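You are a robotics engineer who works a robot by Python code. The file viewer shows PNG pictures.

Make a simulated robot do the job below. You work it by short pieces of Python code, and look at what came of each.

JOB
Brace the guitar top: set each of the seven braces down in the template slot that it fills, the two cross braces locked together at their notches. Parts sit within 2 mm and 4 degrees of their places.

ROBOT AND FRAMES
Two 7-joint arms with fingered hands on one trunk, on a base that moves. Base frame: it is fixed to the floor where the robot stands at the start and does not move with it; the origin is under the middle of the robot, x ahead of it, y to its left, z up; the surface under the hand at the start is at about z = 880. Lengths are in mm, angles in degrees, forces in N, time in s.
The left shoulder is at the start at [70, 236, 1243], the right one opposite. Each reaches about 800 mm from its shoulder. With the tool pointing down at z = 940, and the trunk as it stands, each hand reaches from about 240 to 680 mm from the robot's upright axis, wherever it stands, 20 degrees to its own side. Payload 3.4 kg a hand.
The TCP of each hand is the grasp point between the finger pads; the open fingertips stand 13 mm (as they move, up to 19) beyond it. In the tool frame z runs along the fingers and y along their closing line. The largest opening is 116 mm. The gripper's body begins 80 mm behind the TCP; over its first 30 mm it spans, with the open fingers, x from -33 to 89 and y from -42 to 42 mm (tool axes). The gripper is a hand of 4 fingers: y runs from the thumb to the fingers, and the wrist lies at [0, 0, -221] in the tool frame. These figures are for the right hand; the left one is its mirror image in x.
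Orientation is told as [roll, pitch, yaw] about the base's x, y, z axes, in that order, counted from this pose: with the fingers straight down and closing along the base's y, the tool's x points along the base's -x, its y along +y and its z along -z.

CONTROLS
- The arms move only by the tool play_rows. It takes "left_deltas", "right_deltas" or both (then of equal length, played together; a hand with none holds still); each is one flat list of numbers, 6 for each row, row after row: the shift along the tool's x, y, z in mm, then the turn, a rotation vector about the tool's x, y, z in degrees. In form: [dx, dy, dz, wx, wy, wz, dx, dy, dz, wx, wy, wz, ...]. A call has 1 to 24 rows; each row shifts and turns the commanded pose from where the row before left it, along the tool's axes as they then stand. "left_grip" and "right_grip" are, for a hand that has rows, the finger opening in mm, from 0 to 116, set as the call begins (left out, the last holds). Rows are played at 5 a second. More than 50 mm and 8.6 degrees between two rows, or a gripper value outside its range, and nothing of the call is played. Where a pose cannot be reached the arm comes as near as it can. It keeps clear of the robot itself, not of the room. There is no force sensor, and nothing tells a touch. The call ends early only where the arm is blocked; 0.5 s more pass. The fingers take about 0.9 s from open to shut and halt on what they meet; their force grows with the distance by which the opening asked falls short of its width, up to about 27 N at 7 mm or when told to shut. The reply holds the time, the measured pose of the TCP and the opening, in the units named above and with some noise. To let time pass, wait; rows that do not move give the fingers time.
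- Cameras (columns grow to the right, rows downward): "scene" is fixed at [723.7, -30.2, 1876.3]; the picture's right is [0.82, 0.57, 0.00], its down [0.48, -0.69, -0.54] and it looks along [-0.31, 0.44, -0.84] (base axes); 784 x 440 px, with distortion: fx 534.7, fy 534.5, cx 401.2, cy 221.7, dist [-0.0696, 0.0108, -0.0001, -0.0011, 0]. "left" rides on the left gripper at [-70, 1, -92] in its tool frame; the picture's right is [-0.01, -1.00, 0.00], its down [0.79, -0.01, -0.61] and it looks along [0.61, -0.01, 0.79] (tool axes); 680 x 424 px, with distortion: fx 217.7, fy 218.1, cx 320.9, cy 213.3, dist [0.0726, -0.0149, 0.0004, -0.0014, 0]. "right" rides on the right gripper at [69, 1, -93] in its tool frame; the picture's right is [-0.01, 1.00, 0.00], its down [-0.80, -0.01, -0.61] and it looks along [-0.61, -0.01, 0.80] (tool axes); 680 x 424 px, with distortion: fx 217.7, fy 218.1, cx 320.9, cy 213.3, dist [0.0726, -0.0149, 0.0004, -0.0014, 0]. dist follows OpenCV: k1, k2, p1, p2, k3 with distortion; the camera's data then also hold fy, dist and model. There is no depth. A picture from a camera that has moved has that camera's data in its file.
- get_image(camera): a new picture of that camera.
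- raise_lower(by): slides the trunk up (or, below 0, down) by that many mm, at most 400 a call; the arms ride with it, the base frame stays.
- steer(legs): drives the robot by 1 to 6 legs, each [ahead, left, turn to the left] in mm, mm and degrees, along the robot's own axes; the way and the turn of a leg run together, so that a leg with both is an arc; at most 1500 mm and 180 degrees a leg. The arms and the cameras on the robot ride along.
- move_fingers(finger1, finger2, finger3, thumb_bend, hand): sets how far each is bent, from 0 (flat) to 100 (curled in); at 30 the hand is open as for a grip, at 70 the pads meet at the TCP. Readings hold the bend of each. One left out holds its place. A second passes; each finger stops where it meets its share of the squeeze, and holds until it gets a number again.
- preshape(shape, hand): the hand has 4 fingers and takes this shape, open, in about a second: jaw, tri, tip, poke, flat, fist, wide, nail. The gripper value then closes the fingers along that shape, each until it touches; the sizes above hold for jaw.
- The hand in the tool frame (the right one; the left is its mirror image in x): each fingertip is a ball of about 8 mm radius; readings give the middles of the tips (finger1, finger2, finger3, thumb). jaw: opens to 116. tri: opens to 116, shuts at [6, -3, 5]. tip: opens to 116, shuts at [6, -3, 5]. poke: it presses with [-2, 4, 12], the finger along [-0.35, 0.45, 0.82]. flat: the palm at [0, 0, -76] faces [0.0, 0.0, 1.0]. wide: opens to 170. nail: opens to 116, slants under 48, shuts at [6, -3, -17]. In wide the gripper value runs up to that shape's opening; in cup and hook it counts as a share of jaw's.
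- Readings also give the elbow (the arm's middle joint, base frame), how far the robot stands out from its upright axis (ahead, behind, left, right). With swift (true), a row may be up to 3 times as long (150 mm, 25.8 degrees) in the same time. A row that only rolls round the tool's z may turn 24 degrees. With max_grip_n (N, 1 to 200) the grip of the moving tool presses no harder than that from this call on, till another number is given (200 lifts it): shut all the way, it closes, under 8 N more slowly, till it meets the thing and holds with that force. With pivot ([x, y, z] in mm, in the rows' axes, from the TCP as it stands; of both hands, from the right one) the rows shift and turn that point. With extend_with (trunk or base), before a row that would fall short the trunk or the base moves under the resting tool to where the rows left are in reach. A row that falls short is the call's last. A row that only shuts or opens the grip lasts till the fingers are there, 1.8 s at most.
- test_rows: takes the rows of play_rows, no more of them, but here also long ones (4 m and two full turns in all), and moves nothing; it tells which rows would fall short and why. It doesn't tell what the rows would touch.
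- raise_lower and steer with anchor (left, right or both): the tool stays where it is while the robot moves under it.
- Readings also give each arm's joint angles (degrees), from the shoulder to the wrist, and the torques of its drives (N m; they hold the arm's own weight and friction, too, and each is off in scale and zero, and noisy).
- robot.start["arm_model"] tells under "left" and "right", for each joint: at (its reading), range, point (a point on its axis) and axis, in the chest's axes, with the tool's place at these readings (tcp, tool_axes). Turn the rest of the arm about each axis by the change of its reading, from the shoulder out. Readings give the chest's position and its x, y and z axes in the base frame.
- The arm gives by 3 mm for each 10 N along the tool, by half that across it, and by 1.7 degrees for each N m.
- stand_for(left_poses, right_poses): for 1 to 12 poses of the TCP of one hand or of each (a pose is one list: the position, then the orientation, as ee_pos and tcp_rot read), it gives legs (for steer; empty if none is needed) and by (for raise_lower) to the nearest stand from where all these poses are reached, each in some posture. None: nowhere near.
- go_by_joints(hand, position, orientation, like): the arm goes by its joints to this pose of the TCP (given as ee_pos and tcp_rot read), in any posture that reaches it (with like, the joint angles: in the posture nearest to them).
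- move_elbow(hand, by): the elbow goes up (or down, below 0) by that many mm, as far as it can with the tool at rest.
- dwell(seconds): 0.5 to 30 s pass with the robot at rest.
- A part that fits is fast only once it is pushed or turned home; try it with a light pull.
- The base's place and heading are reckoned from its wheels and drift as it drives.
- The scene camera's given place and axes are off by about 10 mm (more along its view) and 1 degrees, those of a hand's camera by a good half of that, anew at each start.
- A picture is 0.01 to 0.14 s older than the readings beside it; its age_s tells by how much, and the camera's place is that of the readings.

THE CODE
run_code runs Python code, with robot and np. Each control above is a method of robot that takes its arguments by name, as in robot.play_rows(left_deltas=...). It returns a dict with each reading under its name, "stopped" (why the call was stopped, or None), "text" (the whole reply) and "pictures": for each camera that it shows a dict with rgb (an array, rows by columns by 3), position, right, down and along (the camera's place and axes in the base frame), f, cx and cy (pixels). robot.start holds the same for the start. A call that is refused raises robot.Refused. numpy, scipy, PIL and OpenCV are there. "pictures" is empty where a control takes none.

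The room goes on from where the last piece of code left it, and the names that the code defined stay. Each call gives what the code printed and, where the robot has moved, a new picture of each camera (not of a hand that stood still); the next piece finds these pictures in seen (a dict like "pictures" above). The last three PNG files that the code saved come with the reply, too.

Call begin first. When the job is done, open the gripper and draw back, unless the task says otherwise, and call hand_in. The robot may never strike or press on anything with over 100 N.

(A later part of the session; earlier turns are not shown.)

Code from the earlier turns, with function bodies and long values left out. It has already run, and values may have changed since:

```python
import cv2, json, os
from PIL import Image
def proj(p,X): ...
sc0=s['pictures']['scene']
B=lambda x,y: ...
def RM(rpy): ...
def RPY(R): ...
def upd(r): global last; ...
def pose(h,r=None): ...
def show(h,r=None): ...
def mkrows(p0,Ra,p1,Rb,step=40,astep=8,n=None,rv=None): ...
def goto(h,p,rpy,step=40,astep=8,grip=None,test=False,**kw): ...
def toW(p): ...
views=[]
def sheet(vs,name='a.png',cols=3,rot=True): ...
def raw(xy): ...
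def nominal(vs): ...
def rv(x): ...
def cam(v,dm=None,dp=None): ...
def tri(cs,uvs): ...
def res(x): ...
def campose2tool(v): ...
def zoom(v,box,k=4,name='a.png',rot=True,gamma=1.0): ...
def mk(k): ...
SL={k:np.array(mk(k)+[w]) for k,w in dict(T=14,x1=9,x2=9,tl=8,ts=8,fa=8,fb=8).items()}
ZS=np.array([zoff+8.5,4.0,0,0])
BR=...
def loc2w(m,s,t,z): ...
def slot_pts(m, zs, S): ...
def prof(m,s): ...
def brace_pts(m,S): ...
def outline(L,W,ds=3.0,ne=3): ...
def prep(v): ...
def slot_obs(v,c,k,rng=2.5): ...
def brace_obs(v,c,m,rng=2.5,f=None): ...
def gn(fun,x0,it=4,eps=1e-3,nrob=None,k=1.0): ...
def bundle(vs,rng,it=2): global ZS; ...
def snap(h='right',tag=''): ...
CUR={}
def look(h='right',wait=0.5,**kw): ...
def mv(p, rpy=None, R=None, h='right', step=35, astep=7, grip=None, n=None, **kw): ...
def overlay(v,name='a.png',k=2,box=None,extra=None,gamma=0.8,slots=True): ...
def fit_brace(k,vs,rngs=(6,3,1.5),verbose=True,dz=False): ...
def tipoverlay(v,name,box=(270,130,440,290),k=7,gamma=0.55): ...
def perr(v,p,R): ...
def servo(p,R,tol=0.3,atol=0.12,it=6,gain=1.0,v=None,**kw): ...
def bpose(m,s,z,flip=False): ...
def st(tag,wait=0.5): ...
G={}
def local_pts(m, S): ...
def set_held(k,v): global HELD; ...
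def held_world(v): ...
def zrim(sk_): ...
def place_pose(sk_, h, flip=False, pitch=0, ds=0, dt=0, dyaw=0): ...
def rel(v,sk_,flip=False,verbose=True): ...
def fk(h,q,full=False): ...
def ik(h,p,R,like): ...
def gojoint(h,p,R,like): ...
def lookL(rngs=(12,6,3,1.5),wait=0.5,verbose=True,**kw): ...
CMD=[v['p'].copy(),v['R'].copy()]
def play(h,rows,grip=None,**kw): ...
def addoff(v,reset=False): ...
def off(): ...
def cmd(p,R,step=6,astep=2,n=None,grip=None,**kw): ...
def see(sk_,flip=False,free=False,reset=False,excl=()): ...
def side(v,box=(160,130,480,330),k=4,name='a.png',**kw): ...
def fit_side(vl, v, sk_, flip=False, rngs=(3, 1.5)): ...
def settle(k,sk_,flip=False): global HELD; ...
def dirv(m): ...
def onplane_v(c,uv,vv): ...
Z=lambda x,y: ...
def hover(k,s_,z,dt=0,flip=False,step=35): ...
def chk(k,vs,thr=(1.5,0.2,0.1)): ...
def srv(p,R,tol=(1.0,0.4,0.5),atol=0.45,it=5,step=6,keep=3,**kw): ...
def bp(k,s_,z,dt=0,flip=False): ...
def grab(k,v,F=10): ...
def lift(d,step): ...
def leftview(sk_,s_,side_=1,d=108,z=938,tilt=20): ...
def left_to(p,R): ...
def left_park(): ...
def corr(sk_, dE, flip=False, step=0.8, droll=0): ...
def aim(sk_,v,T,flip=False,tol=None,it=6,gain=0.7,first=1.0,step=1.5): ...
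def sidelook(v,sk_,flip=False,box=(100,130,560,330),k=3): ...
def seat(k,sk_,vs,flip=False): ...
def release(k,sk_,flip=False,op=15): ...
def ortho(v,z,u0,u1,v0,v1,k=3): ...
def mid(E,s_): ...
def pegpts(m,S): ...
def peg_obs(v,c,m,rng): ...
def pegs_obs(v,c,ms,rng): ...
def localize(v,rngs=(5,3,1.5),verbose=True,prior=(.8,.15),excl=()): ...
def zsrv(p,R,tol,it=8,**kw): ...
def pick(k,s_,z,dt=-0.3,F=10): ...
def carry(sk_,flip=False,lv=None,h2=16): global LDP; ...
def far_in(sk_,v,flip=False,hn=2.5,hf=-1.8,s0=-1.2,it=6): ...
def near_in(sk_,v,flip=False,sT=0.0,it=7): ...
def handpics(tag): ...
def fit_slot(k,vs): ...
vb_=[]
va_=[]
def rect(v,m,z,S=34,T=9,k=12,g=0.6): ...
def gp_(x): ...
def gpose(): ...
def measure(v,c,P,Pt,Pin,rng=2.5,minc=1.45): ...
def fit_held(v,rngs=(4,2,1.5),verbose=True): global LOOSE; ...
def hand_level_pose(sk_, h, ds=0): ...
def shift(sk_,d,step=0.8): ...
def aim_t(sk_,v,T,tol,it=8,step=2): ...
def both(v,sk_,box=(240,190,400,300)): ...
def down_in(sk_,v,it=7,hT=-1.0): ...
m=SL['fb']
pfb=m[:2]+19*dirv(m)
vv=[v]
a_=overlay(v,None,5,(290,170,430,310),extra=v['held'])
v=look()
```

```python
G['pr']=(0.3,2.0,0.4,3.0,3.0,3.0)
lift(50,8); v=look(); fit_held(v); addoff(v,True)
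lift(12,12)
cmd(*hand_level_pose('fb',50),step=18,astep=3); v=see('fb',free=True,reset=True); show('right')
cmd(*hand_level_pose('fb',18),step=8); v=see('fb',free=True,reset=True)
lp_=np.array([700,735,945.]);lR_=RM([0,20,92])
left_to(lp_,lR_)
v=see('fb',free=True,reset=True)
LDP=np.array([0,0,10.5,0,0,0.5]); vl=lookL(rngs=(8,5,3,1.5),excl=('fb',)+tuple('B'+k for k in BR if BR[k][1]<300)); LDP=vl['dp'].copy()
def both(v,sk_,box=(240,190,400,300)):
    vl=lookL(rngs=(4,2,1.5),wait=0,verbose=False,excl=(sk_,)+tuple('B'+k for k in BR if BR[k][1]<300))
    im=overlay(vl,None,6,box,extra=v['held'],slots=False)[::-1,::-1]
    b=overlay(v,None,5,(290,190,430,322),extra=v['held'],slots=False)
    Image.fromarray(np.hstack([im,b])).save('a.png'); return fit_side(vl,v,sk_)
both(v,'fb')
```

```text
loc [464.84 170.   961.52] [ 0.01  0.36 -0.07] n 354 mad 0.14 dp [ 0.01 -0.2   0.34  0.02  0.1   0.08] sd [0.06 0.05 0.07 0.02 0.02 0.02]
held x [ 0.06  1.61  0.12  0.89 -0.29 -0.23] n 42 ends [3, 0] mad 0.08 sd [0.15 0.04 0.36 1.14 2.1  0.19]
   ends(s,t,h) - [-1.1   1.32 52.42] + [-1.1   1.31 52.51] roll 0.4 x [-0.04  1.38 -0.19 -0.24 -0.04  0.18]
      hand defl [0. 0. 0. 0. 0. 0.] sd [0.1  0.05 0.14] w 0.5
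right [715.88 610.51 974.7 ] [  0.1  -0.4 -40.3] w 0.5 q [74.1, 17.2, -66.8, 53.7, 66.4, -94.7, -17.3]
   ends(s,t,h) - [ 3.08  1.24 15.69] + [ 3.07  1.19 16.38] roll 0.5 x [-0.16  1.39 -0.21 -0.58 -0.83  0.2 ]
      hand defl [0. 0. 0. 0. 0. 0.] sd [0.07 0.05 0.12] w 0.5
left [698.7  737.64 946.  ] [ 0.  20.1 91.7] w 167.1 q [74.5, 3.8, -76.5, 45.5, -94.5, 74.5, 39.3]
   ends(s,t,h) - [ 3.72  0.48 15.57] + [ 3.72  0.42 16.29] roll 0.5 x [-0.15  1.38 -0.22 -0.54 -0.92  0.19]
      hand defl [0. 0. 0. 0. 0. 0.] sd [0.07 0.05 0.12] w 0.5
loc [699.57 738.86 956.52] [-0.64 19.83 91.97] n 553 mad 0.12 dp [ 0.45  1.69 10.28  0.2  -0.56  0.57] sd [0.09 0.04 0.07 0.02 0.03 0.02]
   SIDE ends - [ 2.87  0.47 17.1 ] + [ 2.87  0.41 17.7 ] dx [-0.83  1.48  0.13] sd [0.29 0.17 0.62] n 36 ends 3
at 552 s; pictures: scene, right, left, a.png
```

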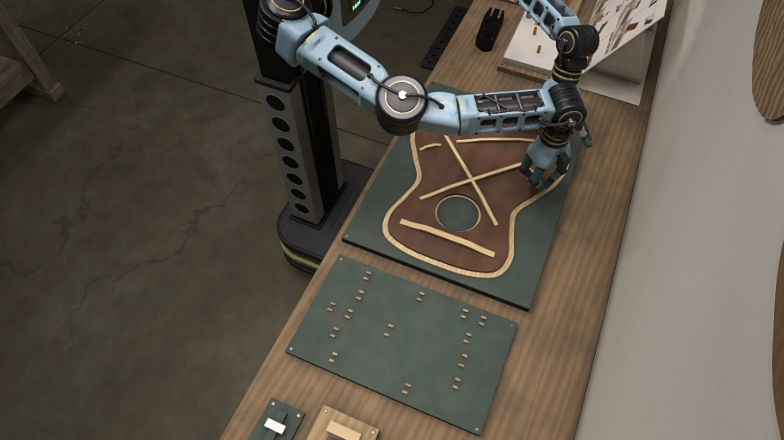

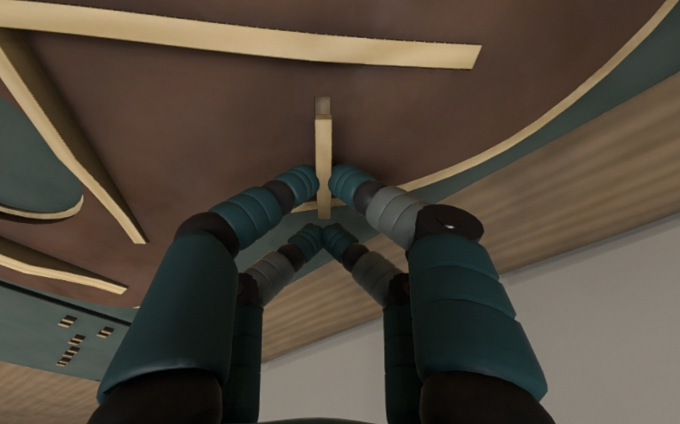

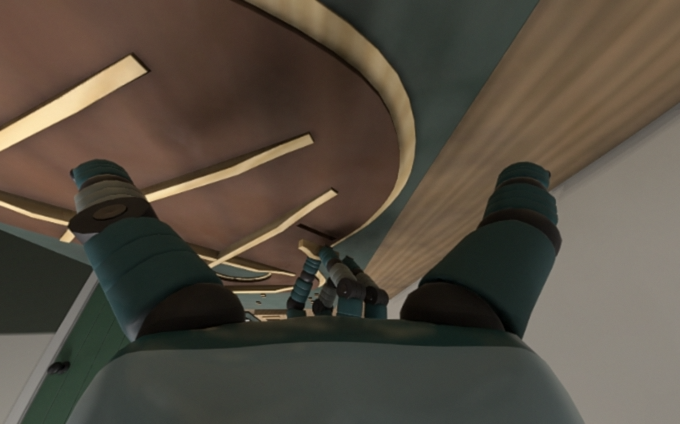

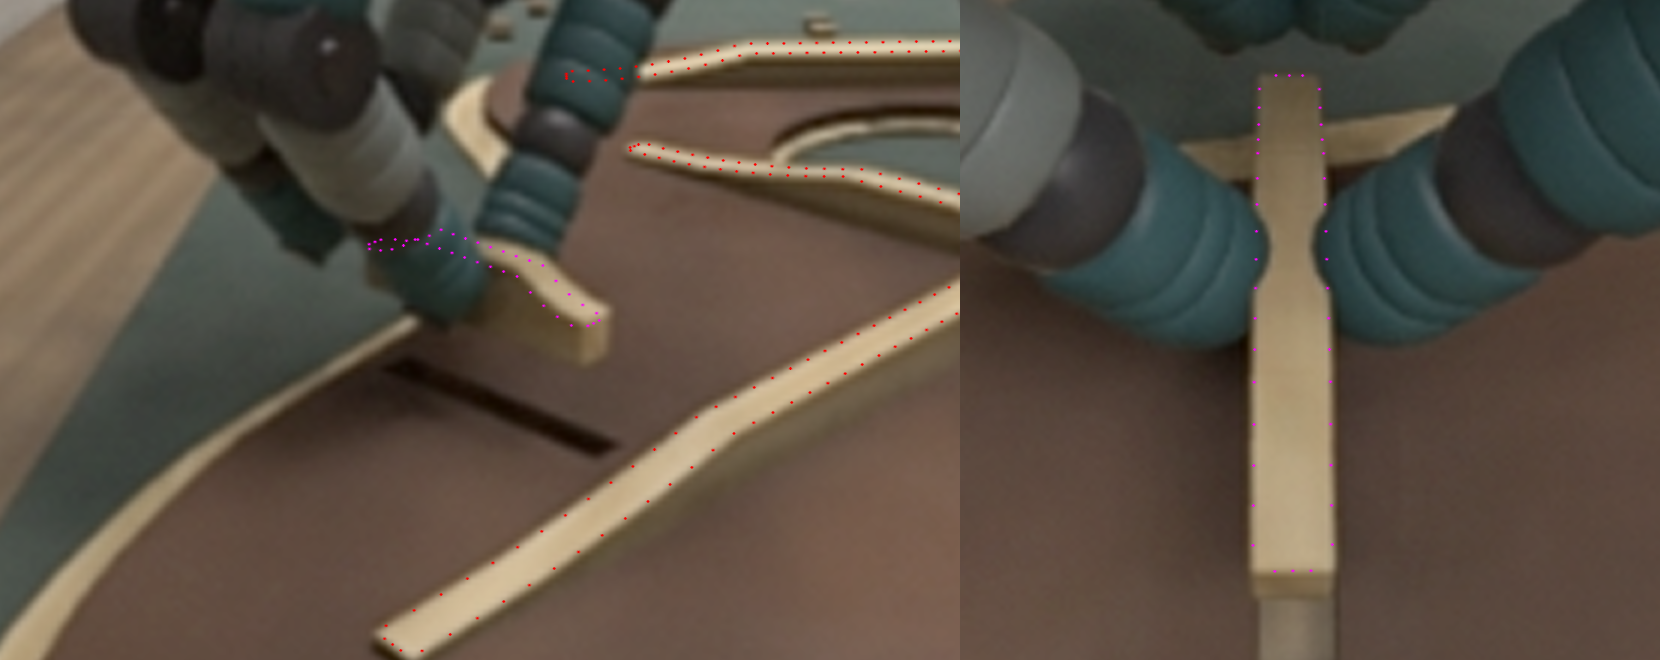

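```python
placed={'T':('T',False),'xB':('x1',False),'xA':('x2',True),'t2':('tl',False),'t1':('ts',False),'f1':('fa',False)}
idx=lambda q:[i for i,x in enumerate(views) if x is q][0]
i_f1=[i for i,q in enumerate(views) if q['h']=='left' and 'dp' in q and abs(q['tp'][0]-441)<5][-1]
late=[q for q in views[i_f1-1:] if 'dp' in q and q['tp'][1]>400]
def joint(vs,early,slotviews,ks):
    vs=early+vs; n=len(vs)
    def mk_(k,x):
        sk_,fl=placed[k];ms=SL[sk_];m=BR[k].copy();H=m[5]-m[6];a=ms[2]+(180 if fl else 0)
        m[:2]=ms[:2]+rv([0,0,a])[:2,:2]@x[:2];m[2]=a+x[2];m[6]=zrim(sk_)-4.9+x[3]+8;m[5]=m[6]+H;return m
    fb0=SL['fb'].copy();nk=len(ks)*4
    x=np.r_[np.zeros(nk+3),np.concatenate([q['dp'] for q in vs])]
    for rng in (2.5,1.5):
        ob=[]
        for i,q in enumerate(vs):
            c=cam(q,None,x[nk+3+6*i:nk+9+6*i]);o=[]
            for j,k in enumerate(ks):
                if k=='f1' and i<len(early): continue
                o.append((j,)+brace_obs(q,c,mk_(k,x[4*j:4*j+4]),rng))
            ob.append((o,slot_obs(q,c,'fb',rng) if any(q is w for w in slotviews) else None))
        def fun(x):
            ms=[mk_(k,x[4*j:4*j+4]) for j,k in enumerate(ks)];fb=fb0+np.r_[x[nk:nk+3],0,0];out=[];pri=[]
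            for i,q in enumerate(vs):
                d=x[nk+3+6*i:nk+9+6*i];c=cam(q,None,d);o,so=ob[i]
                P=[brace_pts(ms[j],S) for j,S,_,_ in o];M=[w[2] for w in o];N=[w[3] for w in o]
                if so is not None: P.append(slot_pts(fb,ZS,so[0]));M.append(so[1]);N.append(so[2])
                out.append(((proj(c,np.vstack(P))-np.vstack(M))*np.vstack(N)).sum(1)/.4)
                pri.append(d/np.array([.8]*3+[.15]*3) if q['h']=='right' else (d-[0,1,10.5,0,0,.5])/np.array([3]*3+[.7]*3))
            return np.concatenate(out+pri+[x[:nk]/np.tile([.5,.3,.15,.3],len(ks)),x[nk:nk+3]/1.0])
        nr=len(fun(x))-6*n-nk-3
        x,r_,C=gn(fun,x,2,nrob=nr)
    print('mad',np.median(np.abs(r_[:nr]))*.4)
    for j,k in enumerate(ks): BR[k]=mk_(k,x[4*j:4*j+4]); print(k,x[4*j:4*j+4])
    SL['fb']=fb0+np.r_[x[nk:nk+3],0,0]; print('fb',x[nk:nk+3])
    for i,q in enumerate(vs):
        q['dp']=x[nk+3+6*i:nk+9+6*i];q['p']=q['tp']+q['dp'][:3];q['R']=rv(q['dp'][3:])@q['tR']
print(len(late))
joint(late,vb_+va_,vb_+vv,list(placed))
Image.fromarray(np.vstack([rect(q,SL['fb'],zrim('fb'))[0] for q in vv+vb_+[views[-1]]])).save('b.png')
fit_held(v); v['E']=rel(v,'fb'); LDP=views[-1]['dp'].copy(); both(v,'fb')
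```

```text
11
mad 0.09394901918846268
T [ 0.11  0.17 -0.01 -0.26]
xB [-0.36  0.23 -0.14  0.02]
xA [ 0.53 -0.24  0.02  0.11]
t2 [-0.07  0.09 -0.05  0.22]
t1 [ 0.19 -0.44  0.14  0.25]
f1 [-0.1   0.01 -0.04  0.07]
fb [-0.12 -0.05  0.14]
held x [-0.15  1.38 -0.22 -0.54 -0.92  0.19] n 56 ends [3, 3] mad 0.05 sd [0.12 0.03 0.32 0.76 0.53 0.1 ]
   ends(s,t,h) - [ 3.41  0.46 15.94] + [ 3.4   0.31 16.73] roll 0.7 x [-0.15  1.38 -0.22 -0.54 -0.92  0.19]
   SIDE ends - [ 2.95  0.45 16.95] + [ 2.95  0.3  17.55] dx [-0.44  0.92  0.21] sd [0.3  0.17 0.62] n 36 ends 3
at 552 s; pictures: b.png, a.png
```

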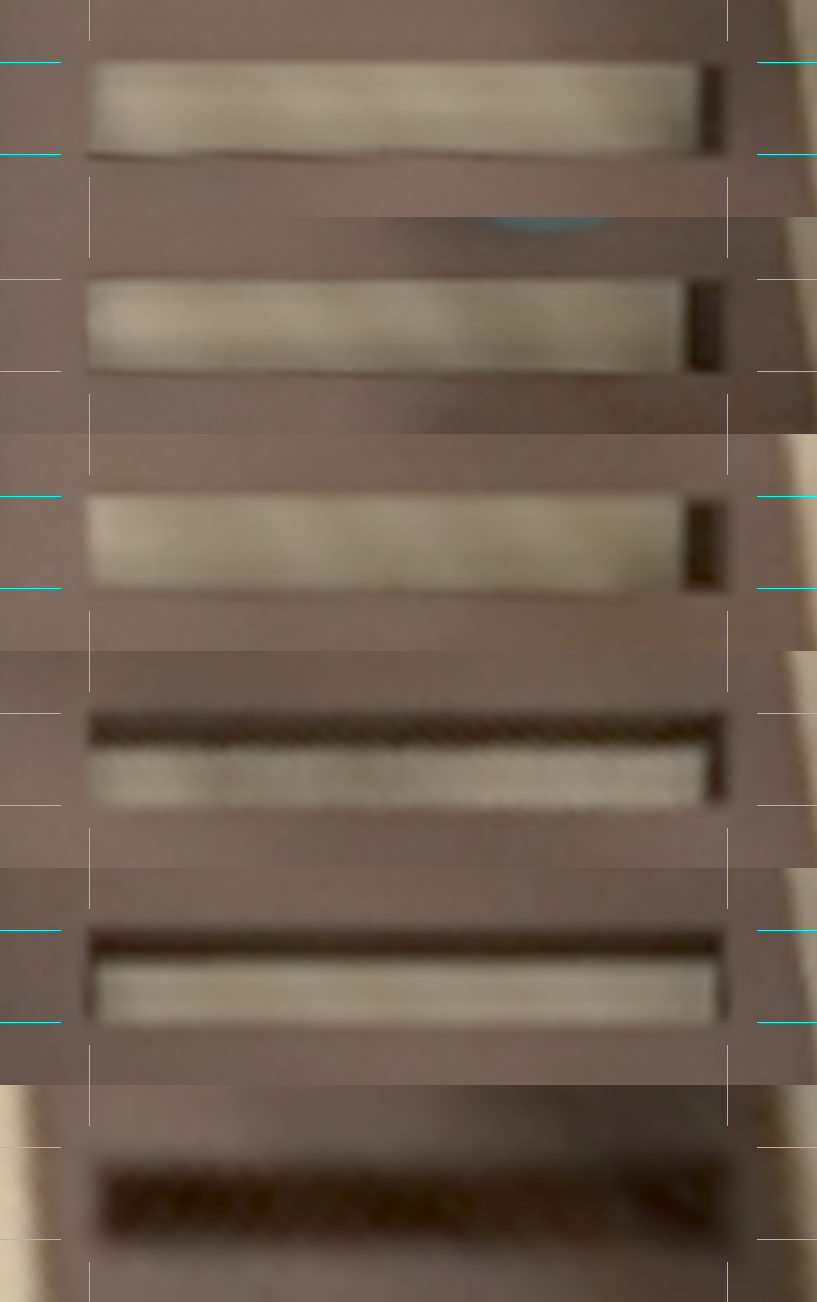

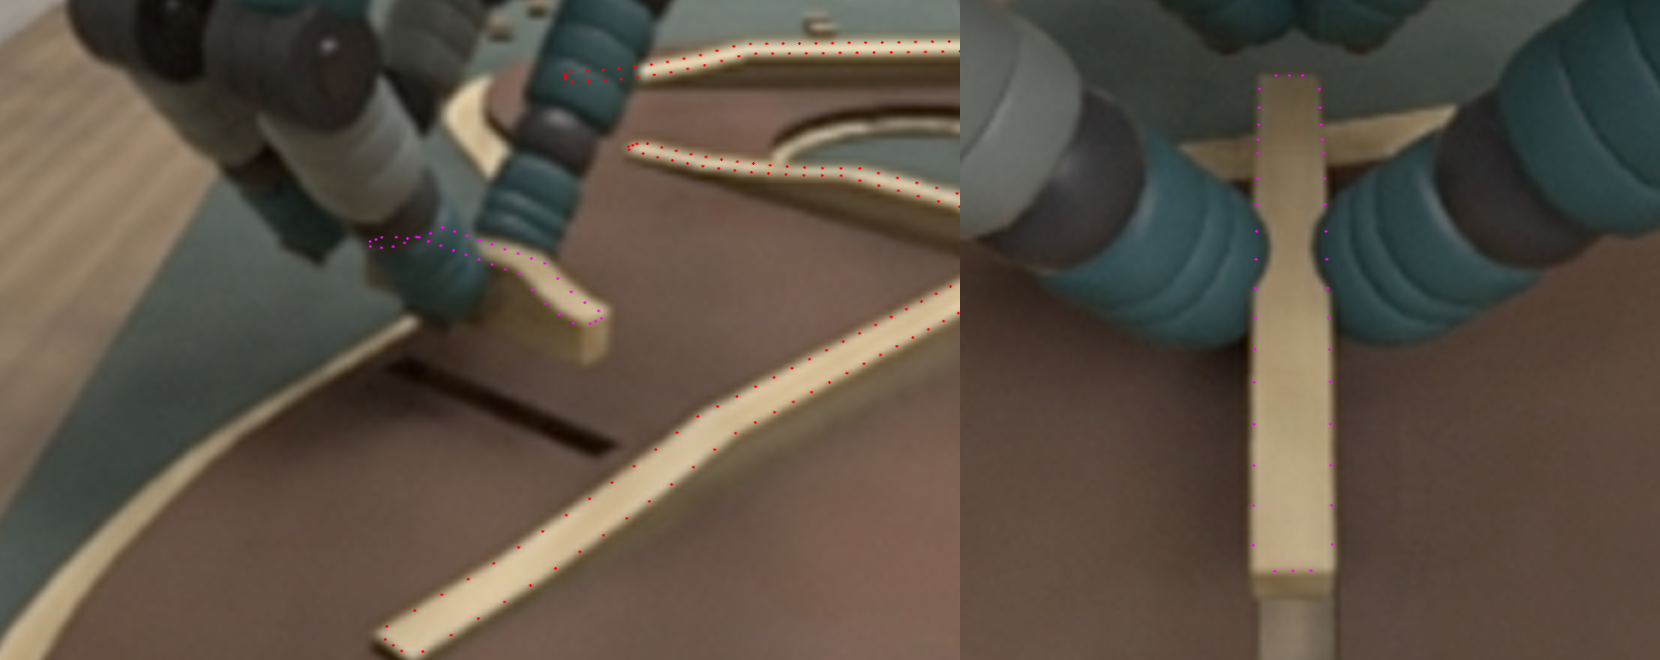

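```python
addoff(v,True)
v=aim_t('fb',v,[0.0,0,2.0],np.array([0.35,0.3,0.8]),it=10)
v=down_in('fb',v,it=4)
both(v,'fb')
```

```text
ends(s,t,h) - [-1.47 -1.74  0.54] + [-1.47 -1.83  1.35] roll 0.6 x [-0.2   1.4  -0.24 -0.37 -0.94  0.14]
      hand defl [ 0.76 -0.89  0.54 -0.    0.   -0.01] sd [0.06 0.06 0.11] w 0.5
   ends(s,t,h) - [-0.98 -0.22  1.76] + [-0.99 -0.34  2.44] roll 0.8 x [-0.19  1.4  -0.28 -0.6  -0.78  0.18]
      hand defl [ 0.69 -0.27 -0.01  0.   -0.01 -0.01] sd [0.07 0.06 0.11] w 0.5
   ends(s,t,h) - [-0.95 -0.19  1.8 ] + [-0.95 -0.36  2.39] roll 1.1 x [-0.17  1.4  -0.34 -0.96 -0.69  0.22]
      hand defl [ 0.87 -0.37  0.    0.01 -0.    0.  ] sd [0.07 0.06 0.11] w 0.5
   ends(s,t,h) - [ 0.1  -0.18  1.76] + [ 0.09 -0.29  2.54] roll 0.7 x [-0.19  1.4  -0.25 -0.52 -0.88  0.16]
      hand defl [ 0.33 -0.32 -0.16 -0.01 -0.02 -0.  ] sd [0.07 0.06 0.11] w 0.5
   ok
   ends(s,t,h) - [0.22 0.28 0.78] + [0.22 0.16 1.54] roll 0.7 x [-0.2   1.4  -0.25 -0.5  -0.88  0.17]
      hand defl [ 0.2   0.01 -0.36  0.01  0.01 -0.01] sd [0.07 0.06 0.11] w 0.5
   ends(s,t,h) - [-0.09 -0.08  0.86] + [-0.09 -0.2   1.63] roll 0.7 x [-0.2   1.4  -0.24 -0.52 -0.89  0.16]
      hand defl [ 0.32 -0.23 -1.65  0.    0.    0.  ] sd [0.06 0.06 0.11] w 0.5
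   SIDE ends - [-0.56 -0.09  1.92] + [-0.57 -0.21  2.37] dx [-0.46  0.91  0.35] sd [0.3  0.19 0.7 ] n 37 ends 3
at 561 s; pictures: scene, right, a.png
```

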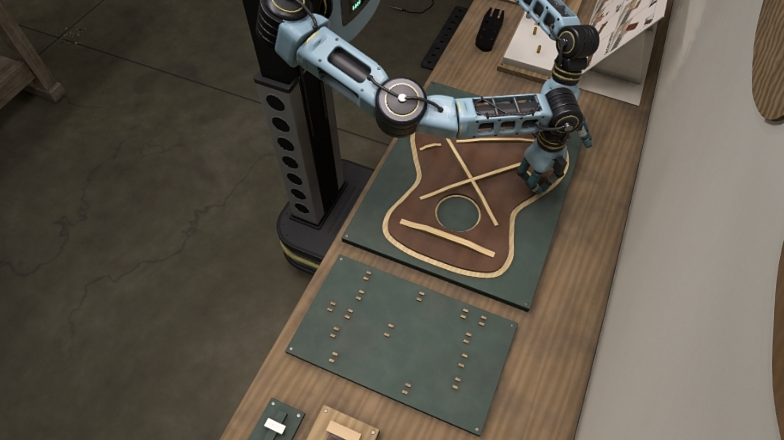

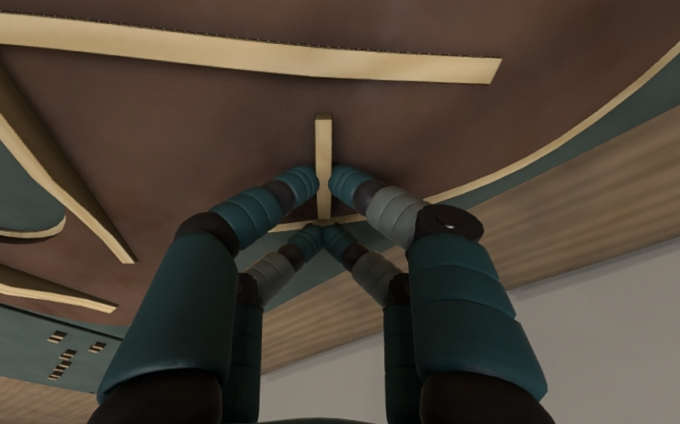

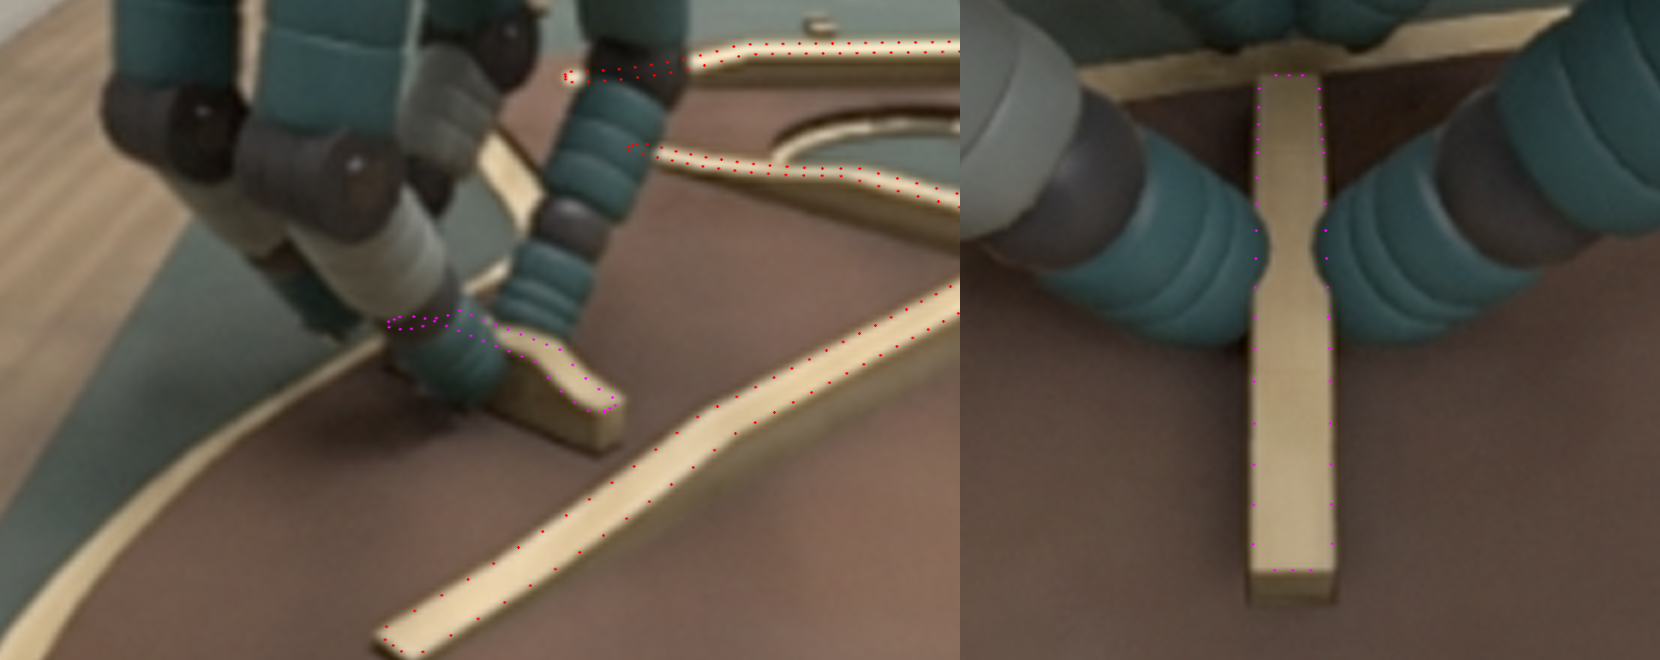

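```python
for i in range(4):
    m_=v['E'].mean(0)
    if v['E'][:,2].max()<-0.45 or abs(G['x'][4]+0.88)>1.2: break
    shift('fb',[-0.4*m_[0],-0.4*m_[1],-0.8],0.3); v=see('fb')
both(v,'fb')
```

```text
ends(s,t,h) - [-0.19  0.06 -0.11] + [-0.2  -0.06  0.7 ] roll 0.8 x [-0.22  1.39 -0.19 -0.56 -0.92  0.16]
      hand defl [ 0.49 -0.15 -1.55 -0.02 -0.01 -0.  ] sd [0.06 0.06 0.11] w 0.5
   ends(s,t,h) - [ 0.42  0.16 -1.3 ] + [ 0.41  0.05 -0.57] roll 0.6 x [-0.21  1.41 -0.21 -0.47 -0.88  0.15]
      hand defl [-0.06 -0.04 -1.09  0.03  0.03  0.01] sd [0.06 0.06 0.11] w 0.5
   SIDE ends - [-0.07  0.15 -0.18] + [-0.07  0.04  0.12] dx [-0.47  0.91  0.48] sd [0.3  0.18 0.67] n 38 ends 3
at 564 s; pictures: scene, a.png
```

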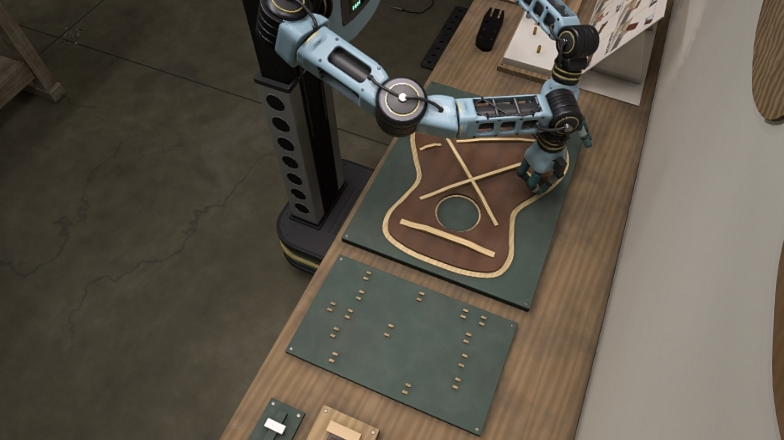

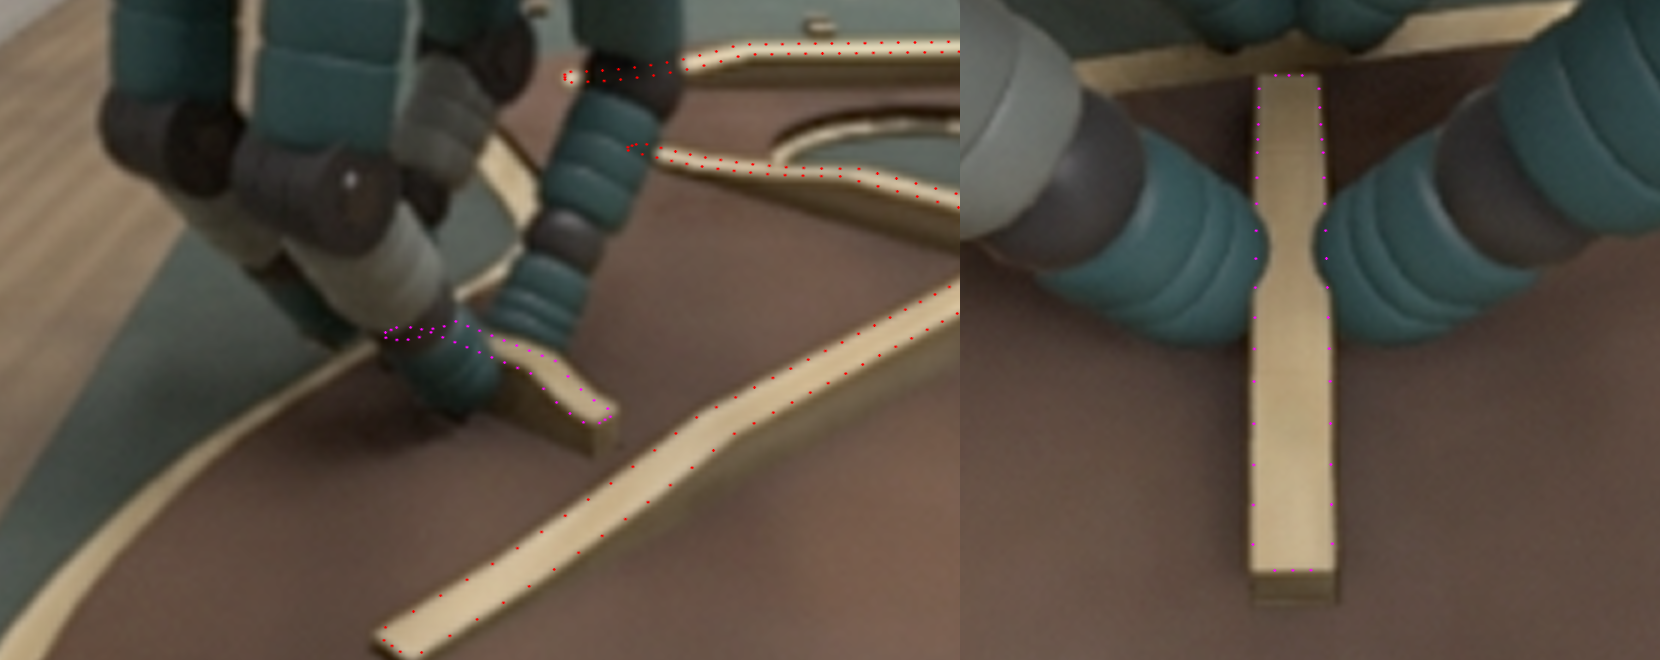

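```python
shift('fb',[-0.2,0,-0.7],0.3); v=see('fb')
if v['E'][:,2].max()<-0.5 and abs(G['x'][4]+0.88)<1.0:
    v=release('f2','fb')
    vl=views[-1]
    Image.fromarray(np.ascontiguousarray((255*(vl['rgb'][190:300,240:400][::-1,::-1]/255.)**.7).astype(np.uint8))).resize((960,660),Image.BICUBIC).save('a.png')
else: both(v,'fb')
```

```text
ends(s,t,h) - [-0.12 -0.09 -1.15] + [-0.12  0.05 -0.51] roll 1.4 x [-0.18  1.57 -0.39 -1.23 -0.78 -0.12]
      hand defl [ 0.22 -0.48 -1.72  0.01  0.04  0.  ] sd [0.07 0.06 0.11] w 0.7
loc [713.99 608.27 949.47] [  0.01  -0.19 -40.23] n 268 mad 0.14 dp [ 0.09  0.3   0.1   0.02  0.08 -0.05] sd [0.08 0.05 0.12 0.02 0.06 0.01]
loc [699.56 738.41 956.28] [-0.62 19.83 91.93] n 555 mad 0.10 dp [ 0.44  1.24 10.03  0.2  -0.53  0.52] sd [0.08 0.04 0.07 0.02 0.03 0.01]
SEAT f2 s -0.17 t 0.20 yaw -0.14  h ends -4.70 -4.70 n 139 mad 0.09 sd [0.09 0.03 0.07 0.26 0.12]
at 570 s; pictures: scene, right, a.png
```

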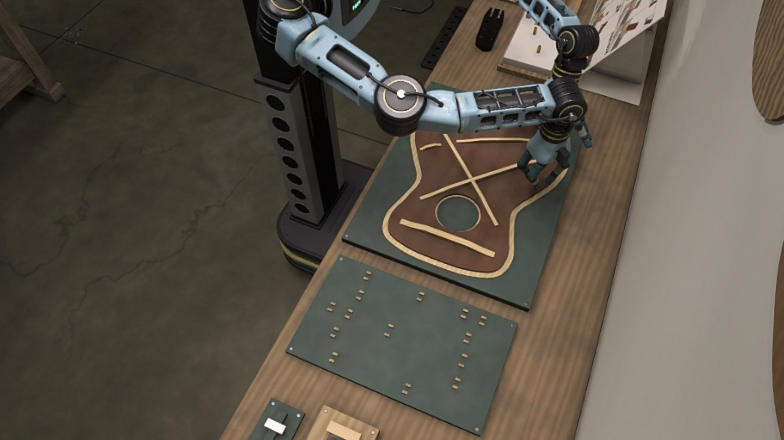

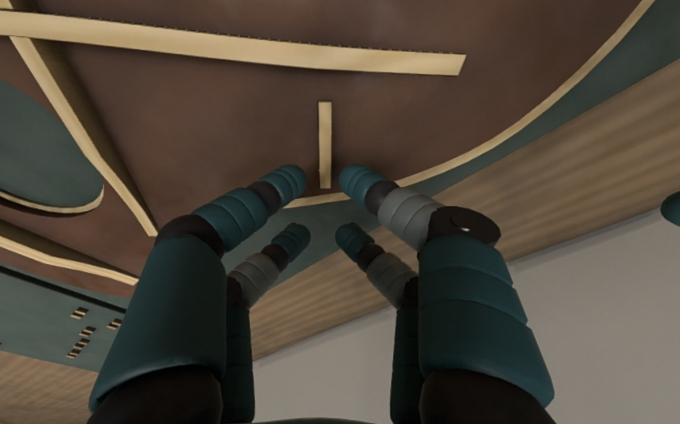

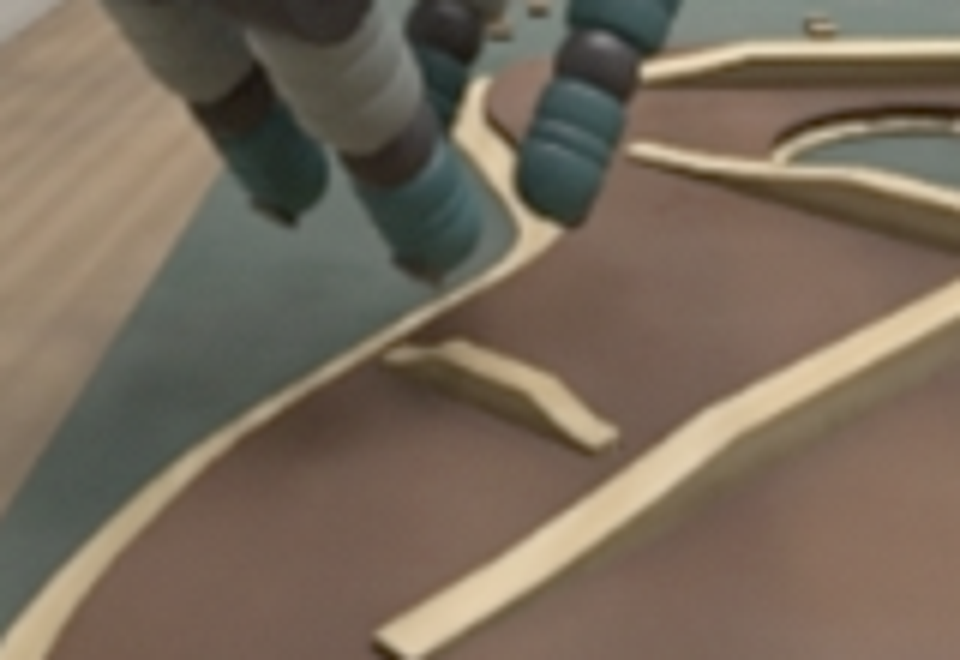

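```python
mv(CUR['left'][0]+[-20,20,90],h='left'); mv([460,900,1130],R=RM([0,0,70]),h='left')
lift(50,15)
upd(robot.preshape(shape='wide',hand='right'))
fin=[]
for p_,o_ in (([640,620,990],[0,0,-30]),([590,690,990],[0,0,24]),([520,720,990],[0,0,24]),([500,630,990],[0,0,41]),([580,560,1000],[0,0,45]),([540,610,1000],[0,0,-45]),([560,420,990],[0,0,0]),([570,520,1000],[0,0,-90]),([500,600,1040],[0,20,0])):
    try: cmd(p_,RM(o_),step=35,astep=8)
    except RuntimeError as e: print(str(e)[:200]); continue
    v=look(verbose=False); addoff(v,True); fin.append(v)
placed['f2']=('fb',False)
for k,(sk_,fl) in placed.items():
    m=BR[k];ms=SL[sk_]
    def f(x,S): return (local_pts(m,S)@rv(x[3:]).T+x[:3])@rv([0,0,ms[2]+(180 if fl else 0)]).T+[ms[0],ms[1],zrim(sk_)]
    x=np.array([0,0,-5.,0,0,0])
    for rng in (3,1.5):
        ob=[(cam(q),)+brace_obs(q,cam(q),m,rng,lambda S:f(x,S)) for q in fin];n=sum(len(o[1]) for o in ob)
        x,r_,C=gn(lambda x:np.concatenate([((proj(c,f(x,S))-M)*N).sum(1)/.4 for c,S,M,N in ob]+[(x-[0,0,-5,0,0,0])/10]),x,3,nrob=n)
    print(k,'along,across,depth',x[:3],'lean,pitch,yaw',x[3:],'n',n,'mad %.2f'%(np.median(np.abs(r_[:n]))*.4))
Image.fromarray(np.ascontiguousarray(fin[-1]['rgb'][::-1,::-1])).resize((1700,1060),Image.BICUBIC).save('a.png')
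```

```text
T along,across,depth [ 0.1   0.18 -5.15] lean,pitch,yaw [-0.03 -0.01  0.  ] n 600 mad 0.09
xB along,across,depth [-0.43  0.24 -4.91] lean,pitch,yaw [ 0.01 -0.04 -0.14] n 1531 mad 0.08
xA along,across,depth [ 0.6 -0.2 -4.8] lean,pitch,yaw [ 0.06 -0.01  0.  ] n 1541 mad 0.07
t2 along,across,depth [-0.09  0.18 -4.7 ] lean,pitch,yaw [ 0.36  0.   -0.06] n 992 mad 0.07
t1 along,across,depth [ 0.16 -0.3  -4.68] lean,pitch,yaw [0.55 0.01 0.13] n 578 mad 0.07
f1 along,across,depth [ 0.01  0.1  -4.78] lean,pitch,yaw [ 0.45  0.18 -0.07] n 314 mad 0.07
f2 along,across,depth [-0.04  0.18 -4.74] lean,pitch,yaw [ 0.12 -0.25 -0.06] n 518 mad 0.08
at 600 s; pictures: scene, right, left, a.png
```

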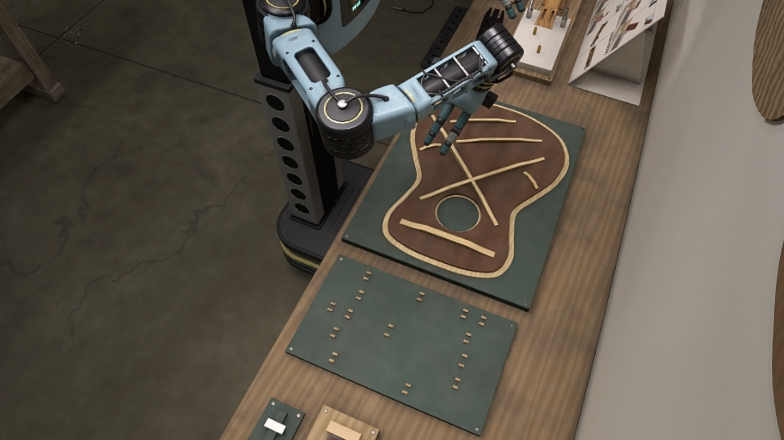

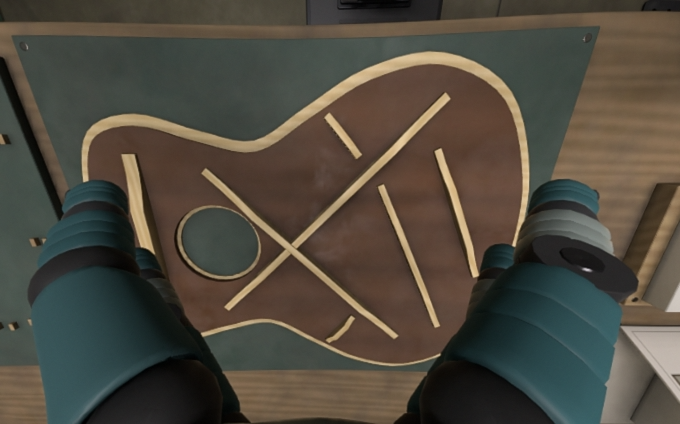

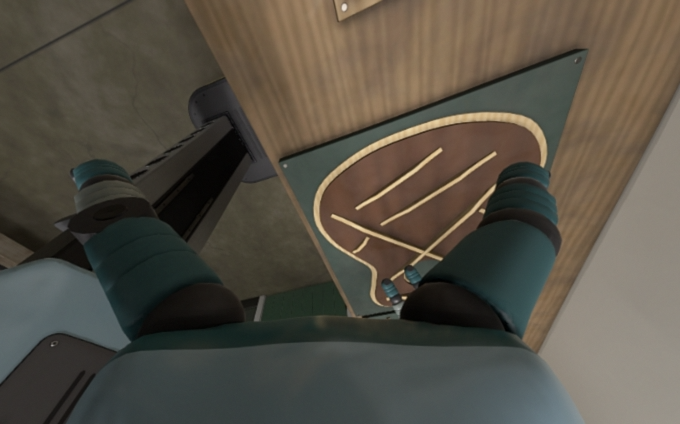

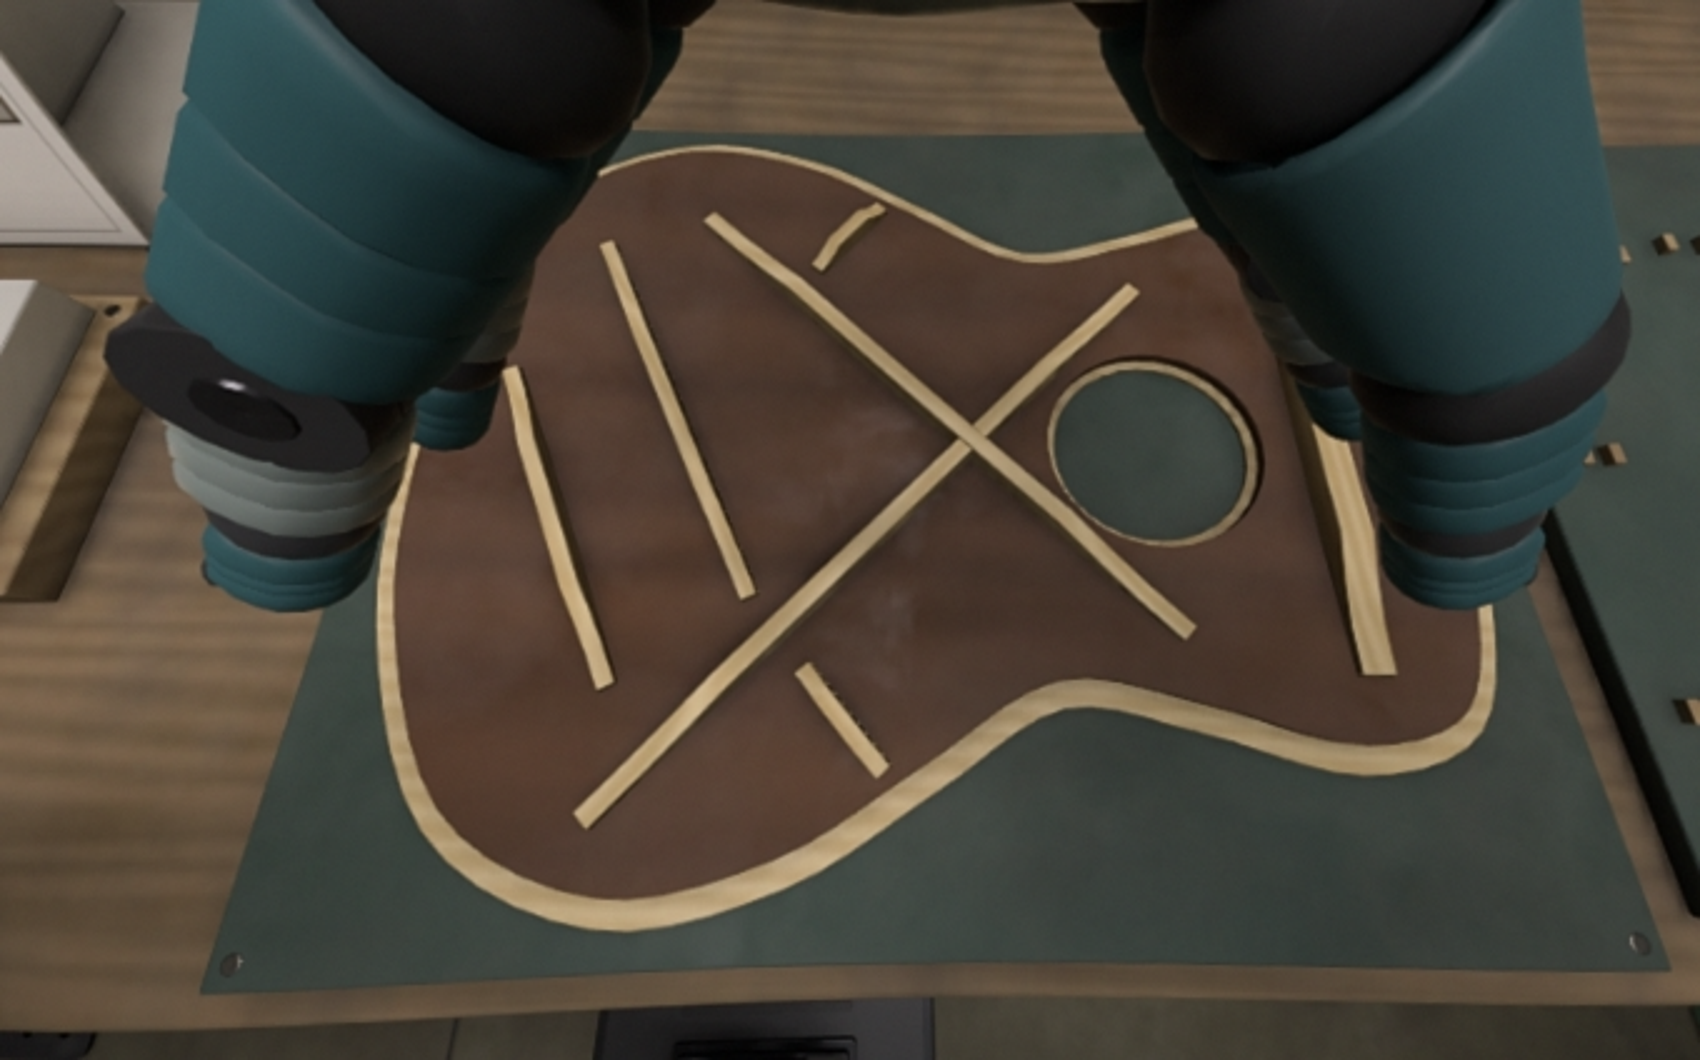

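```python
cmd([440,470,1120],RM([0,0,0]),step=30,astep=7)
upd(robot.preshape(shape='jaw',hand='right')); upd(robot.preshape(shape='jaw',hand='left'))
r=upd(robot.steer(legs=[[-180,0,0]]))
upd(robot.dwell(seconds=2)); show('right'); show('left')
g=robot.get_image(camera='scene')['pictures']['scene']
Image.fromarray(np.hstack([cv2.resize(i[0:440,230:700],None,fx=2,fy=2,interpolation=cv2.INTER_CUBIC) for i in (sc0['rgb'],g['rgb'])])).save('a.png')
```

```text
right [ 260.98  469.74 1121.  ] [ 0.1 -0.3  0.1] w 116.0 q [88.0, 82.6, -65.8, 132.9, 105.1, -105.9, -37.5]
left [ 280.84  898.01 1130.8 ] [ 0.   0.1 70.1] w 115.5 q [96.6, 48.2, -74.5, 124.9, -74.4, 103.8, 59.2]
at 608 s; pictures: scene, right, left, a.png
```

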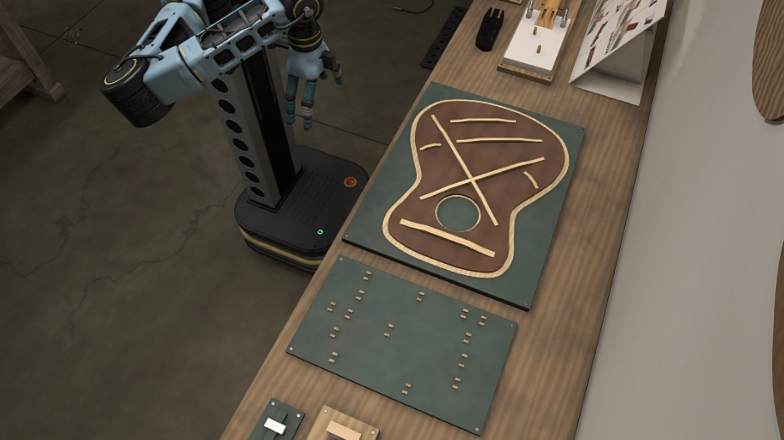

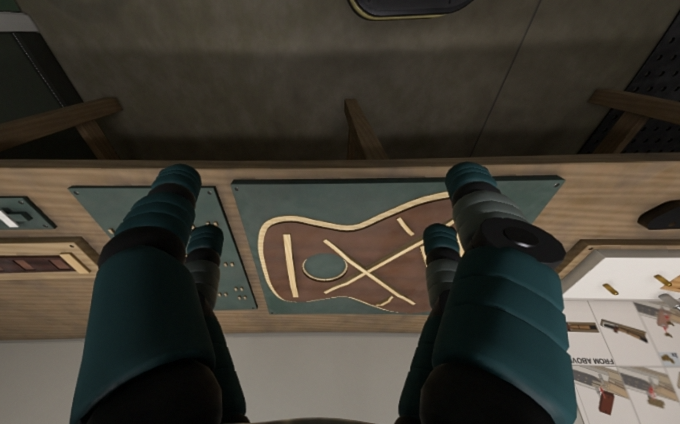

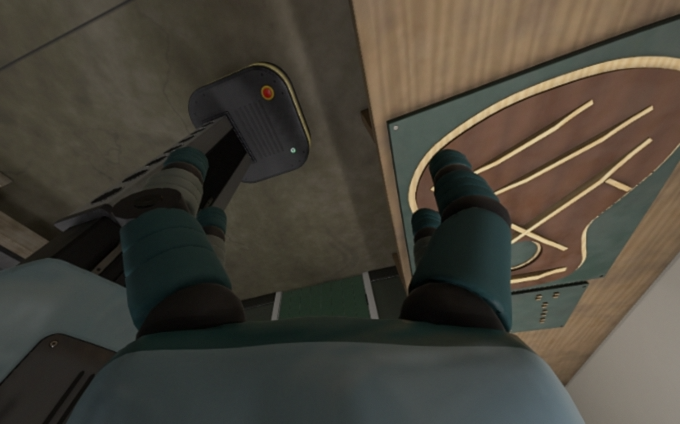

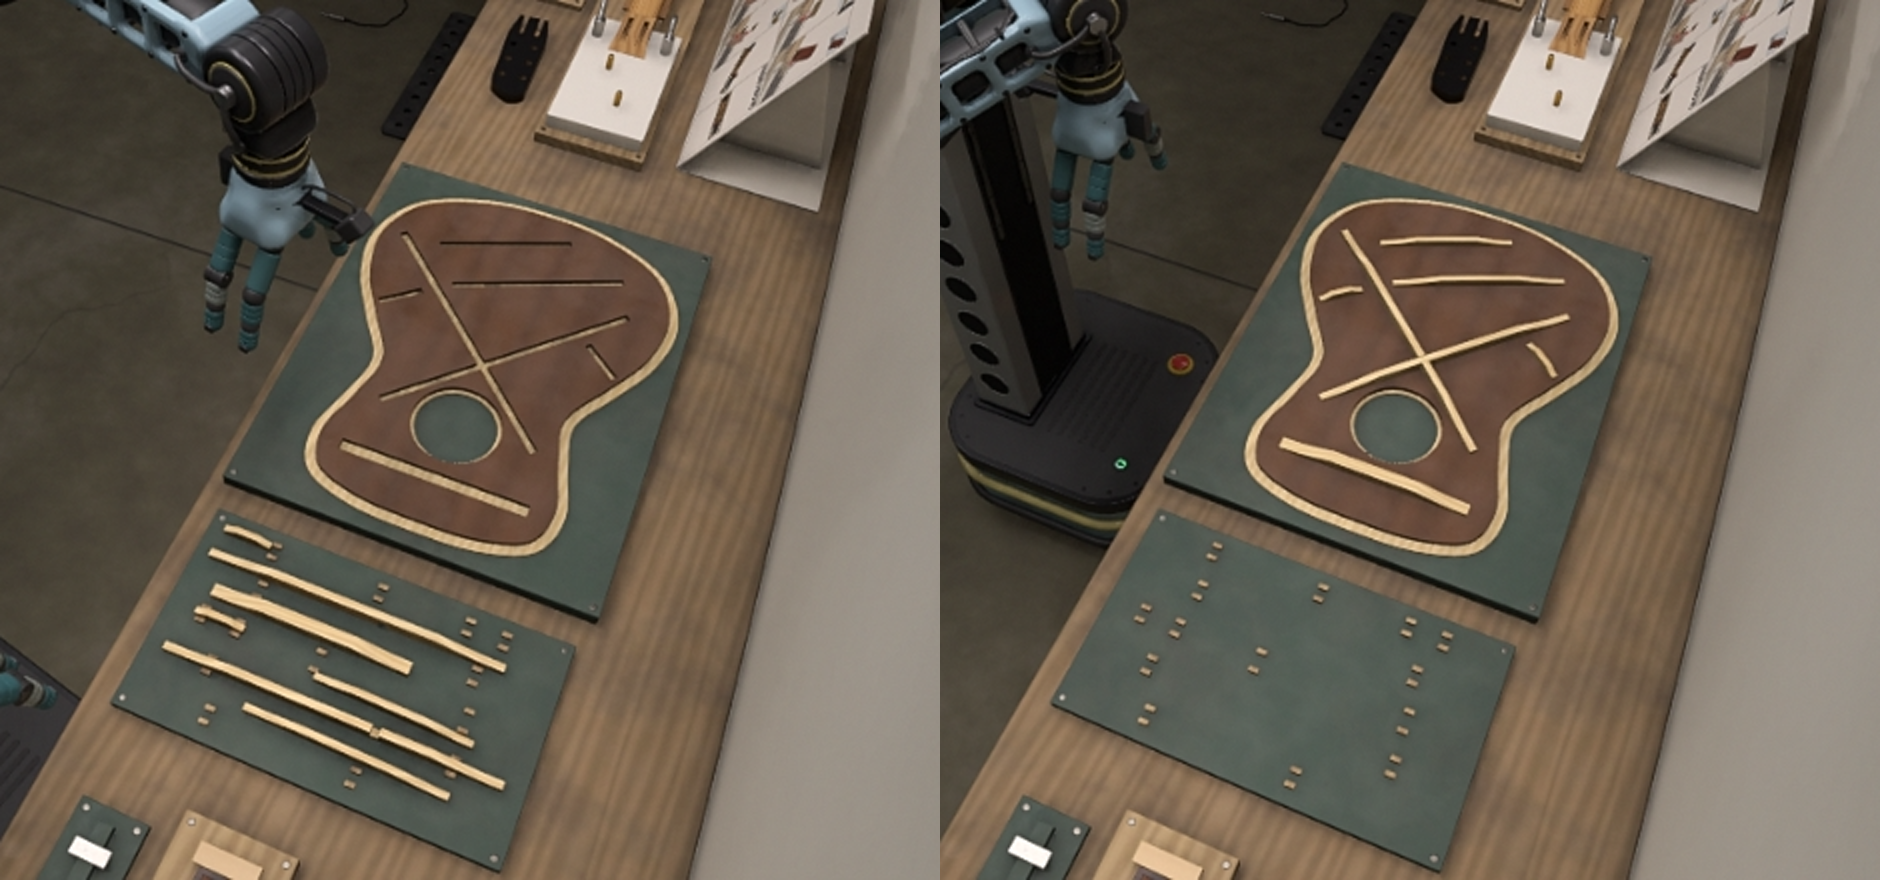

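Request:
hand_in()

```text
Handed in.
```

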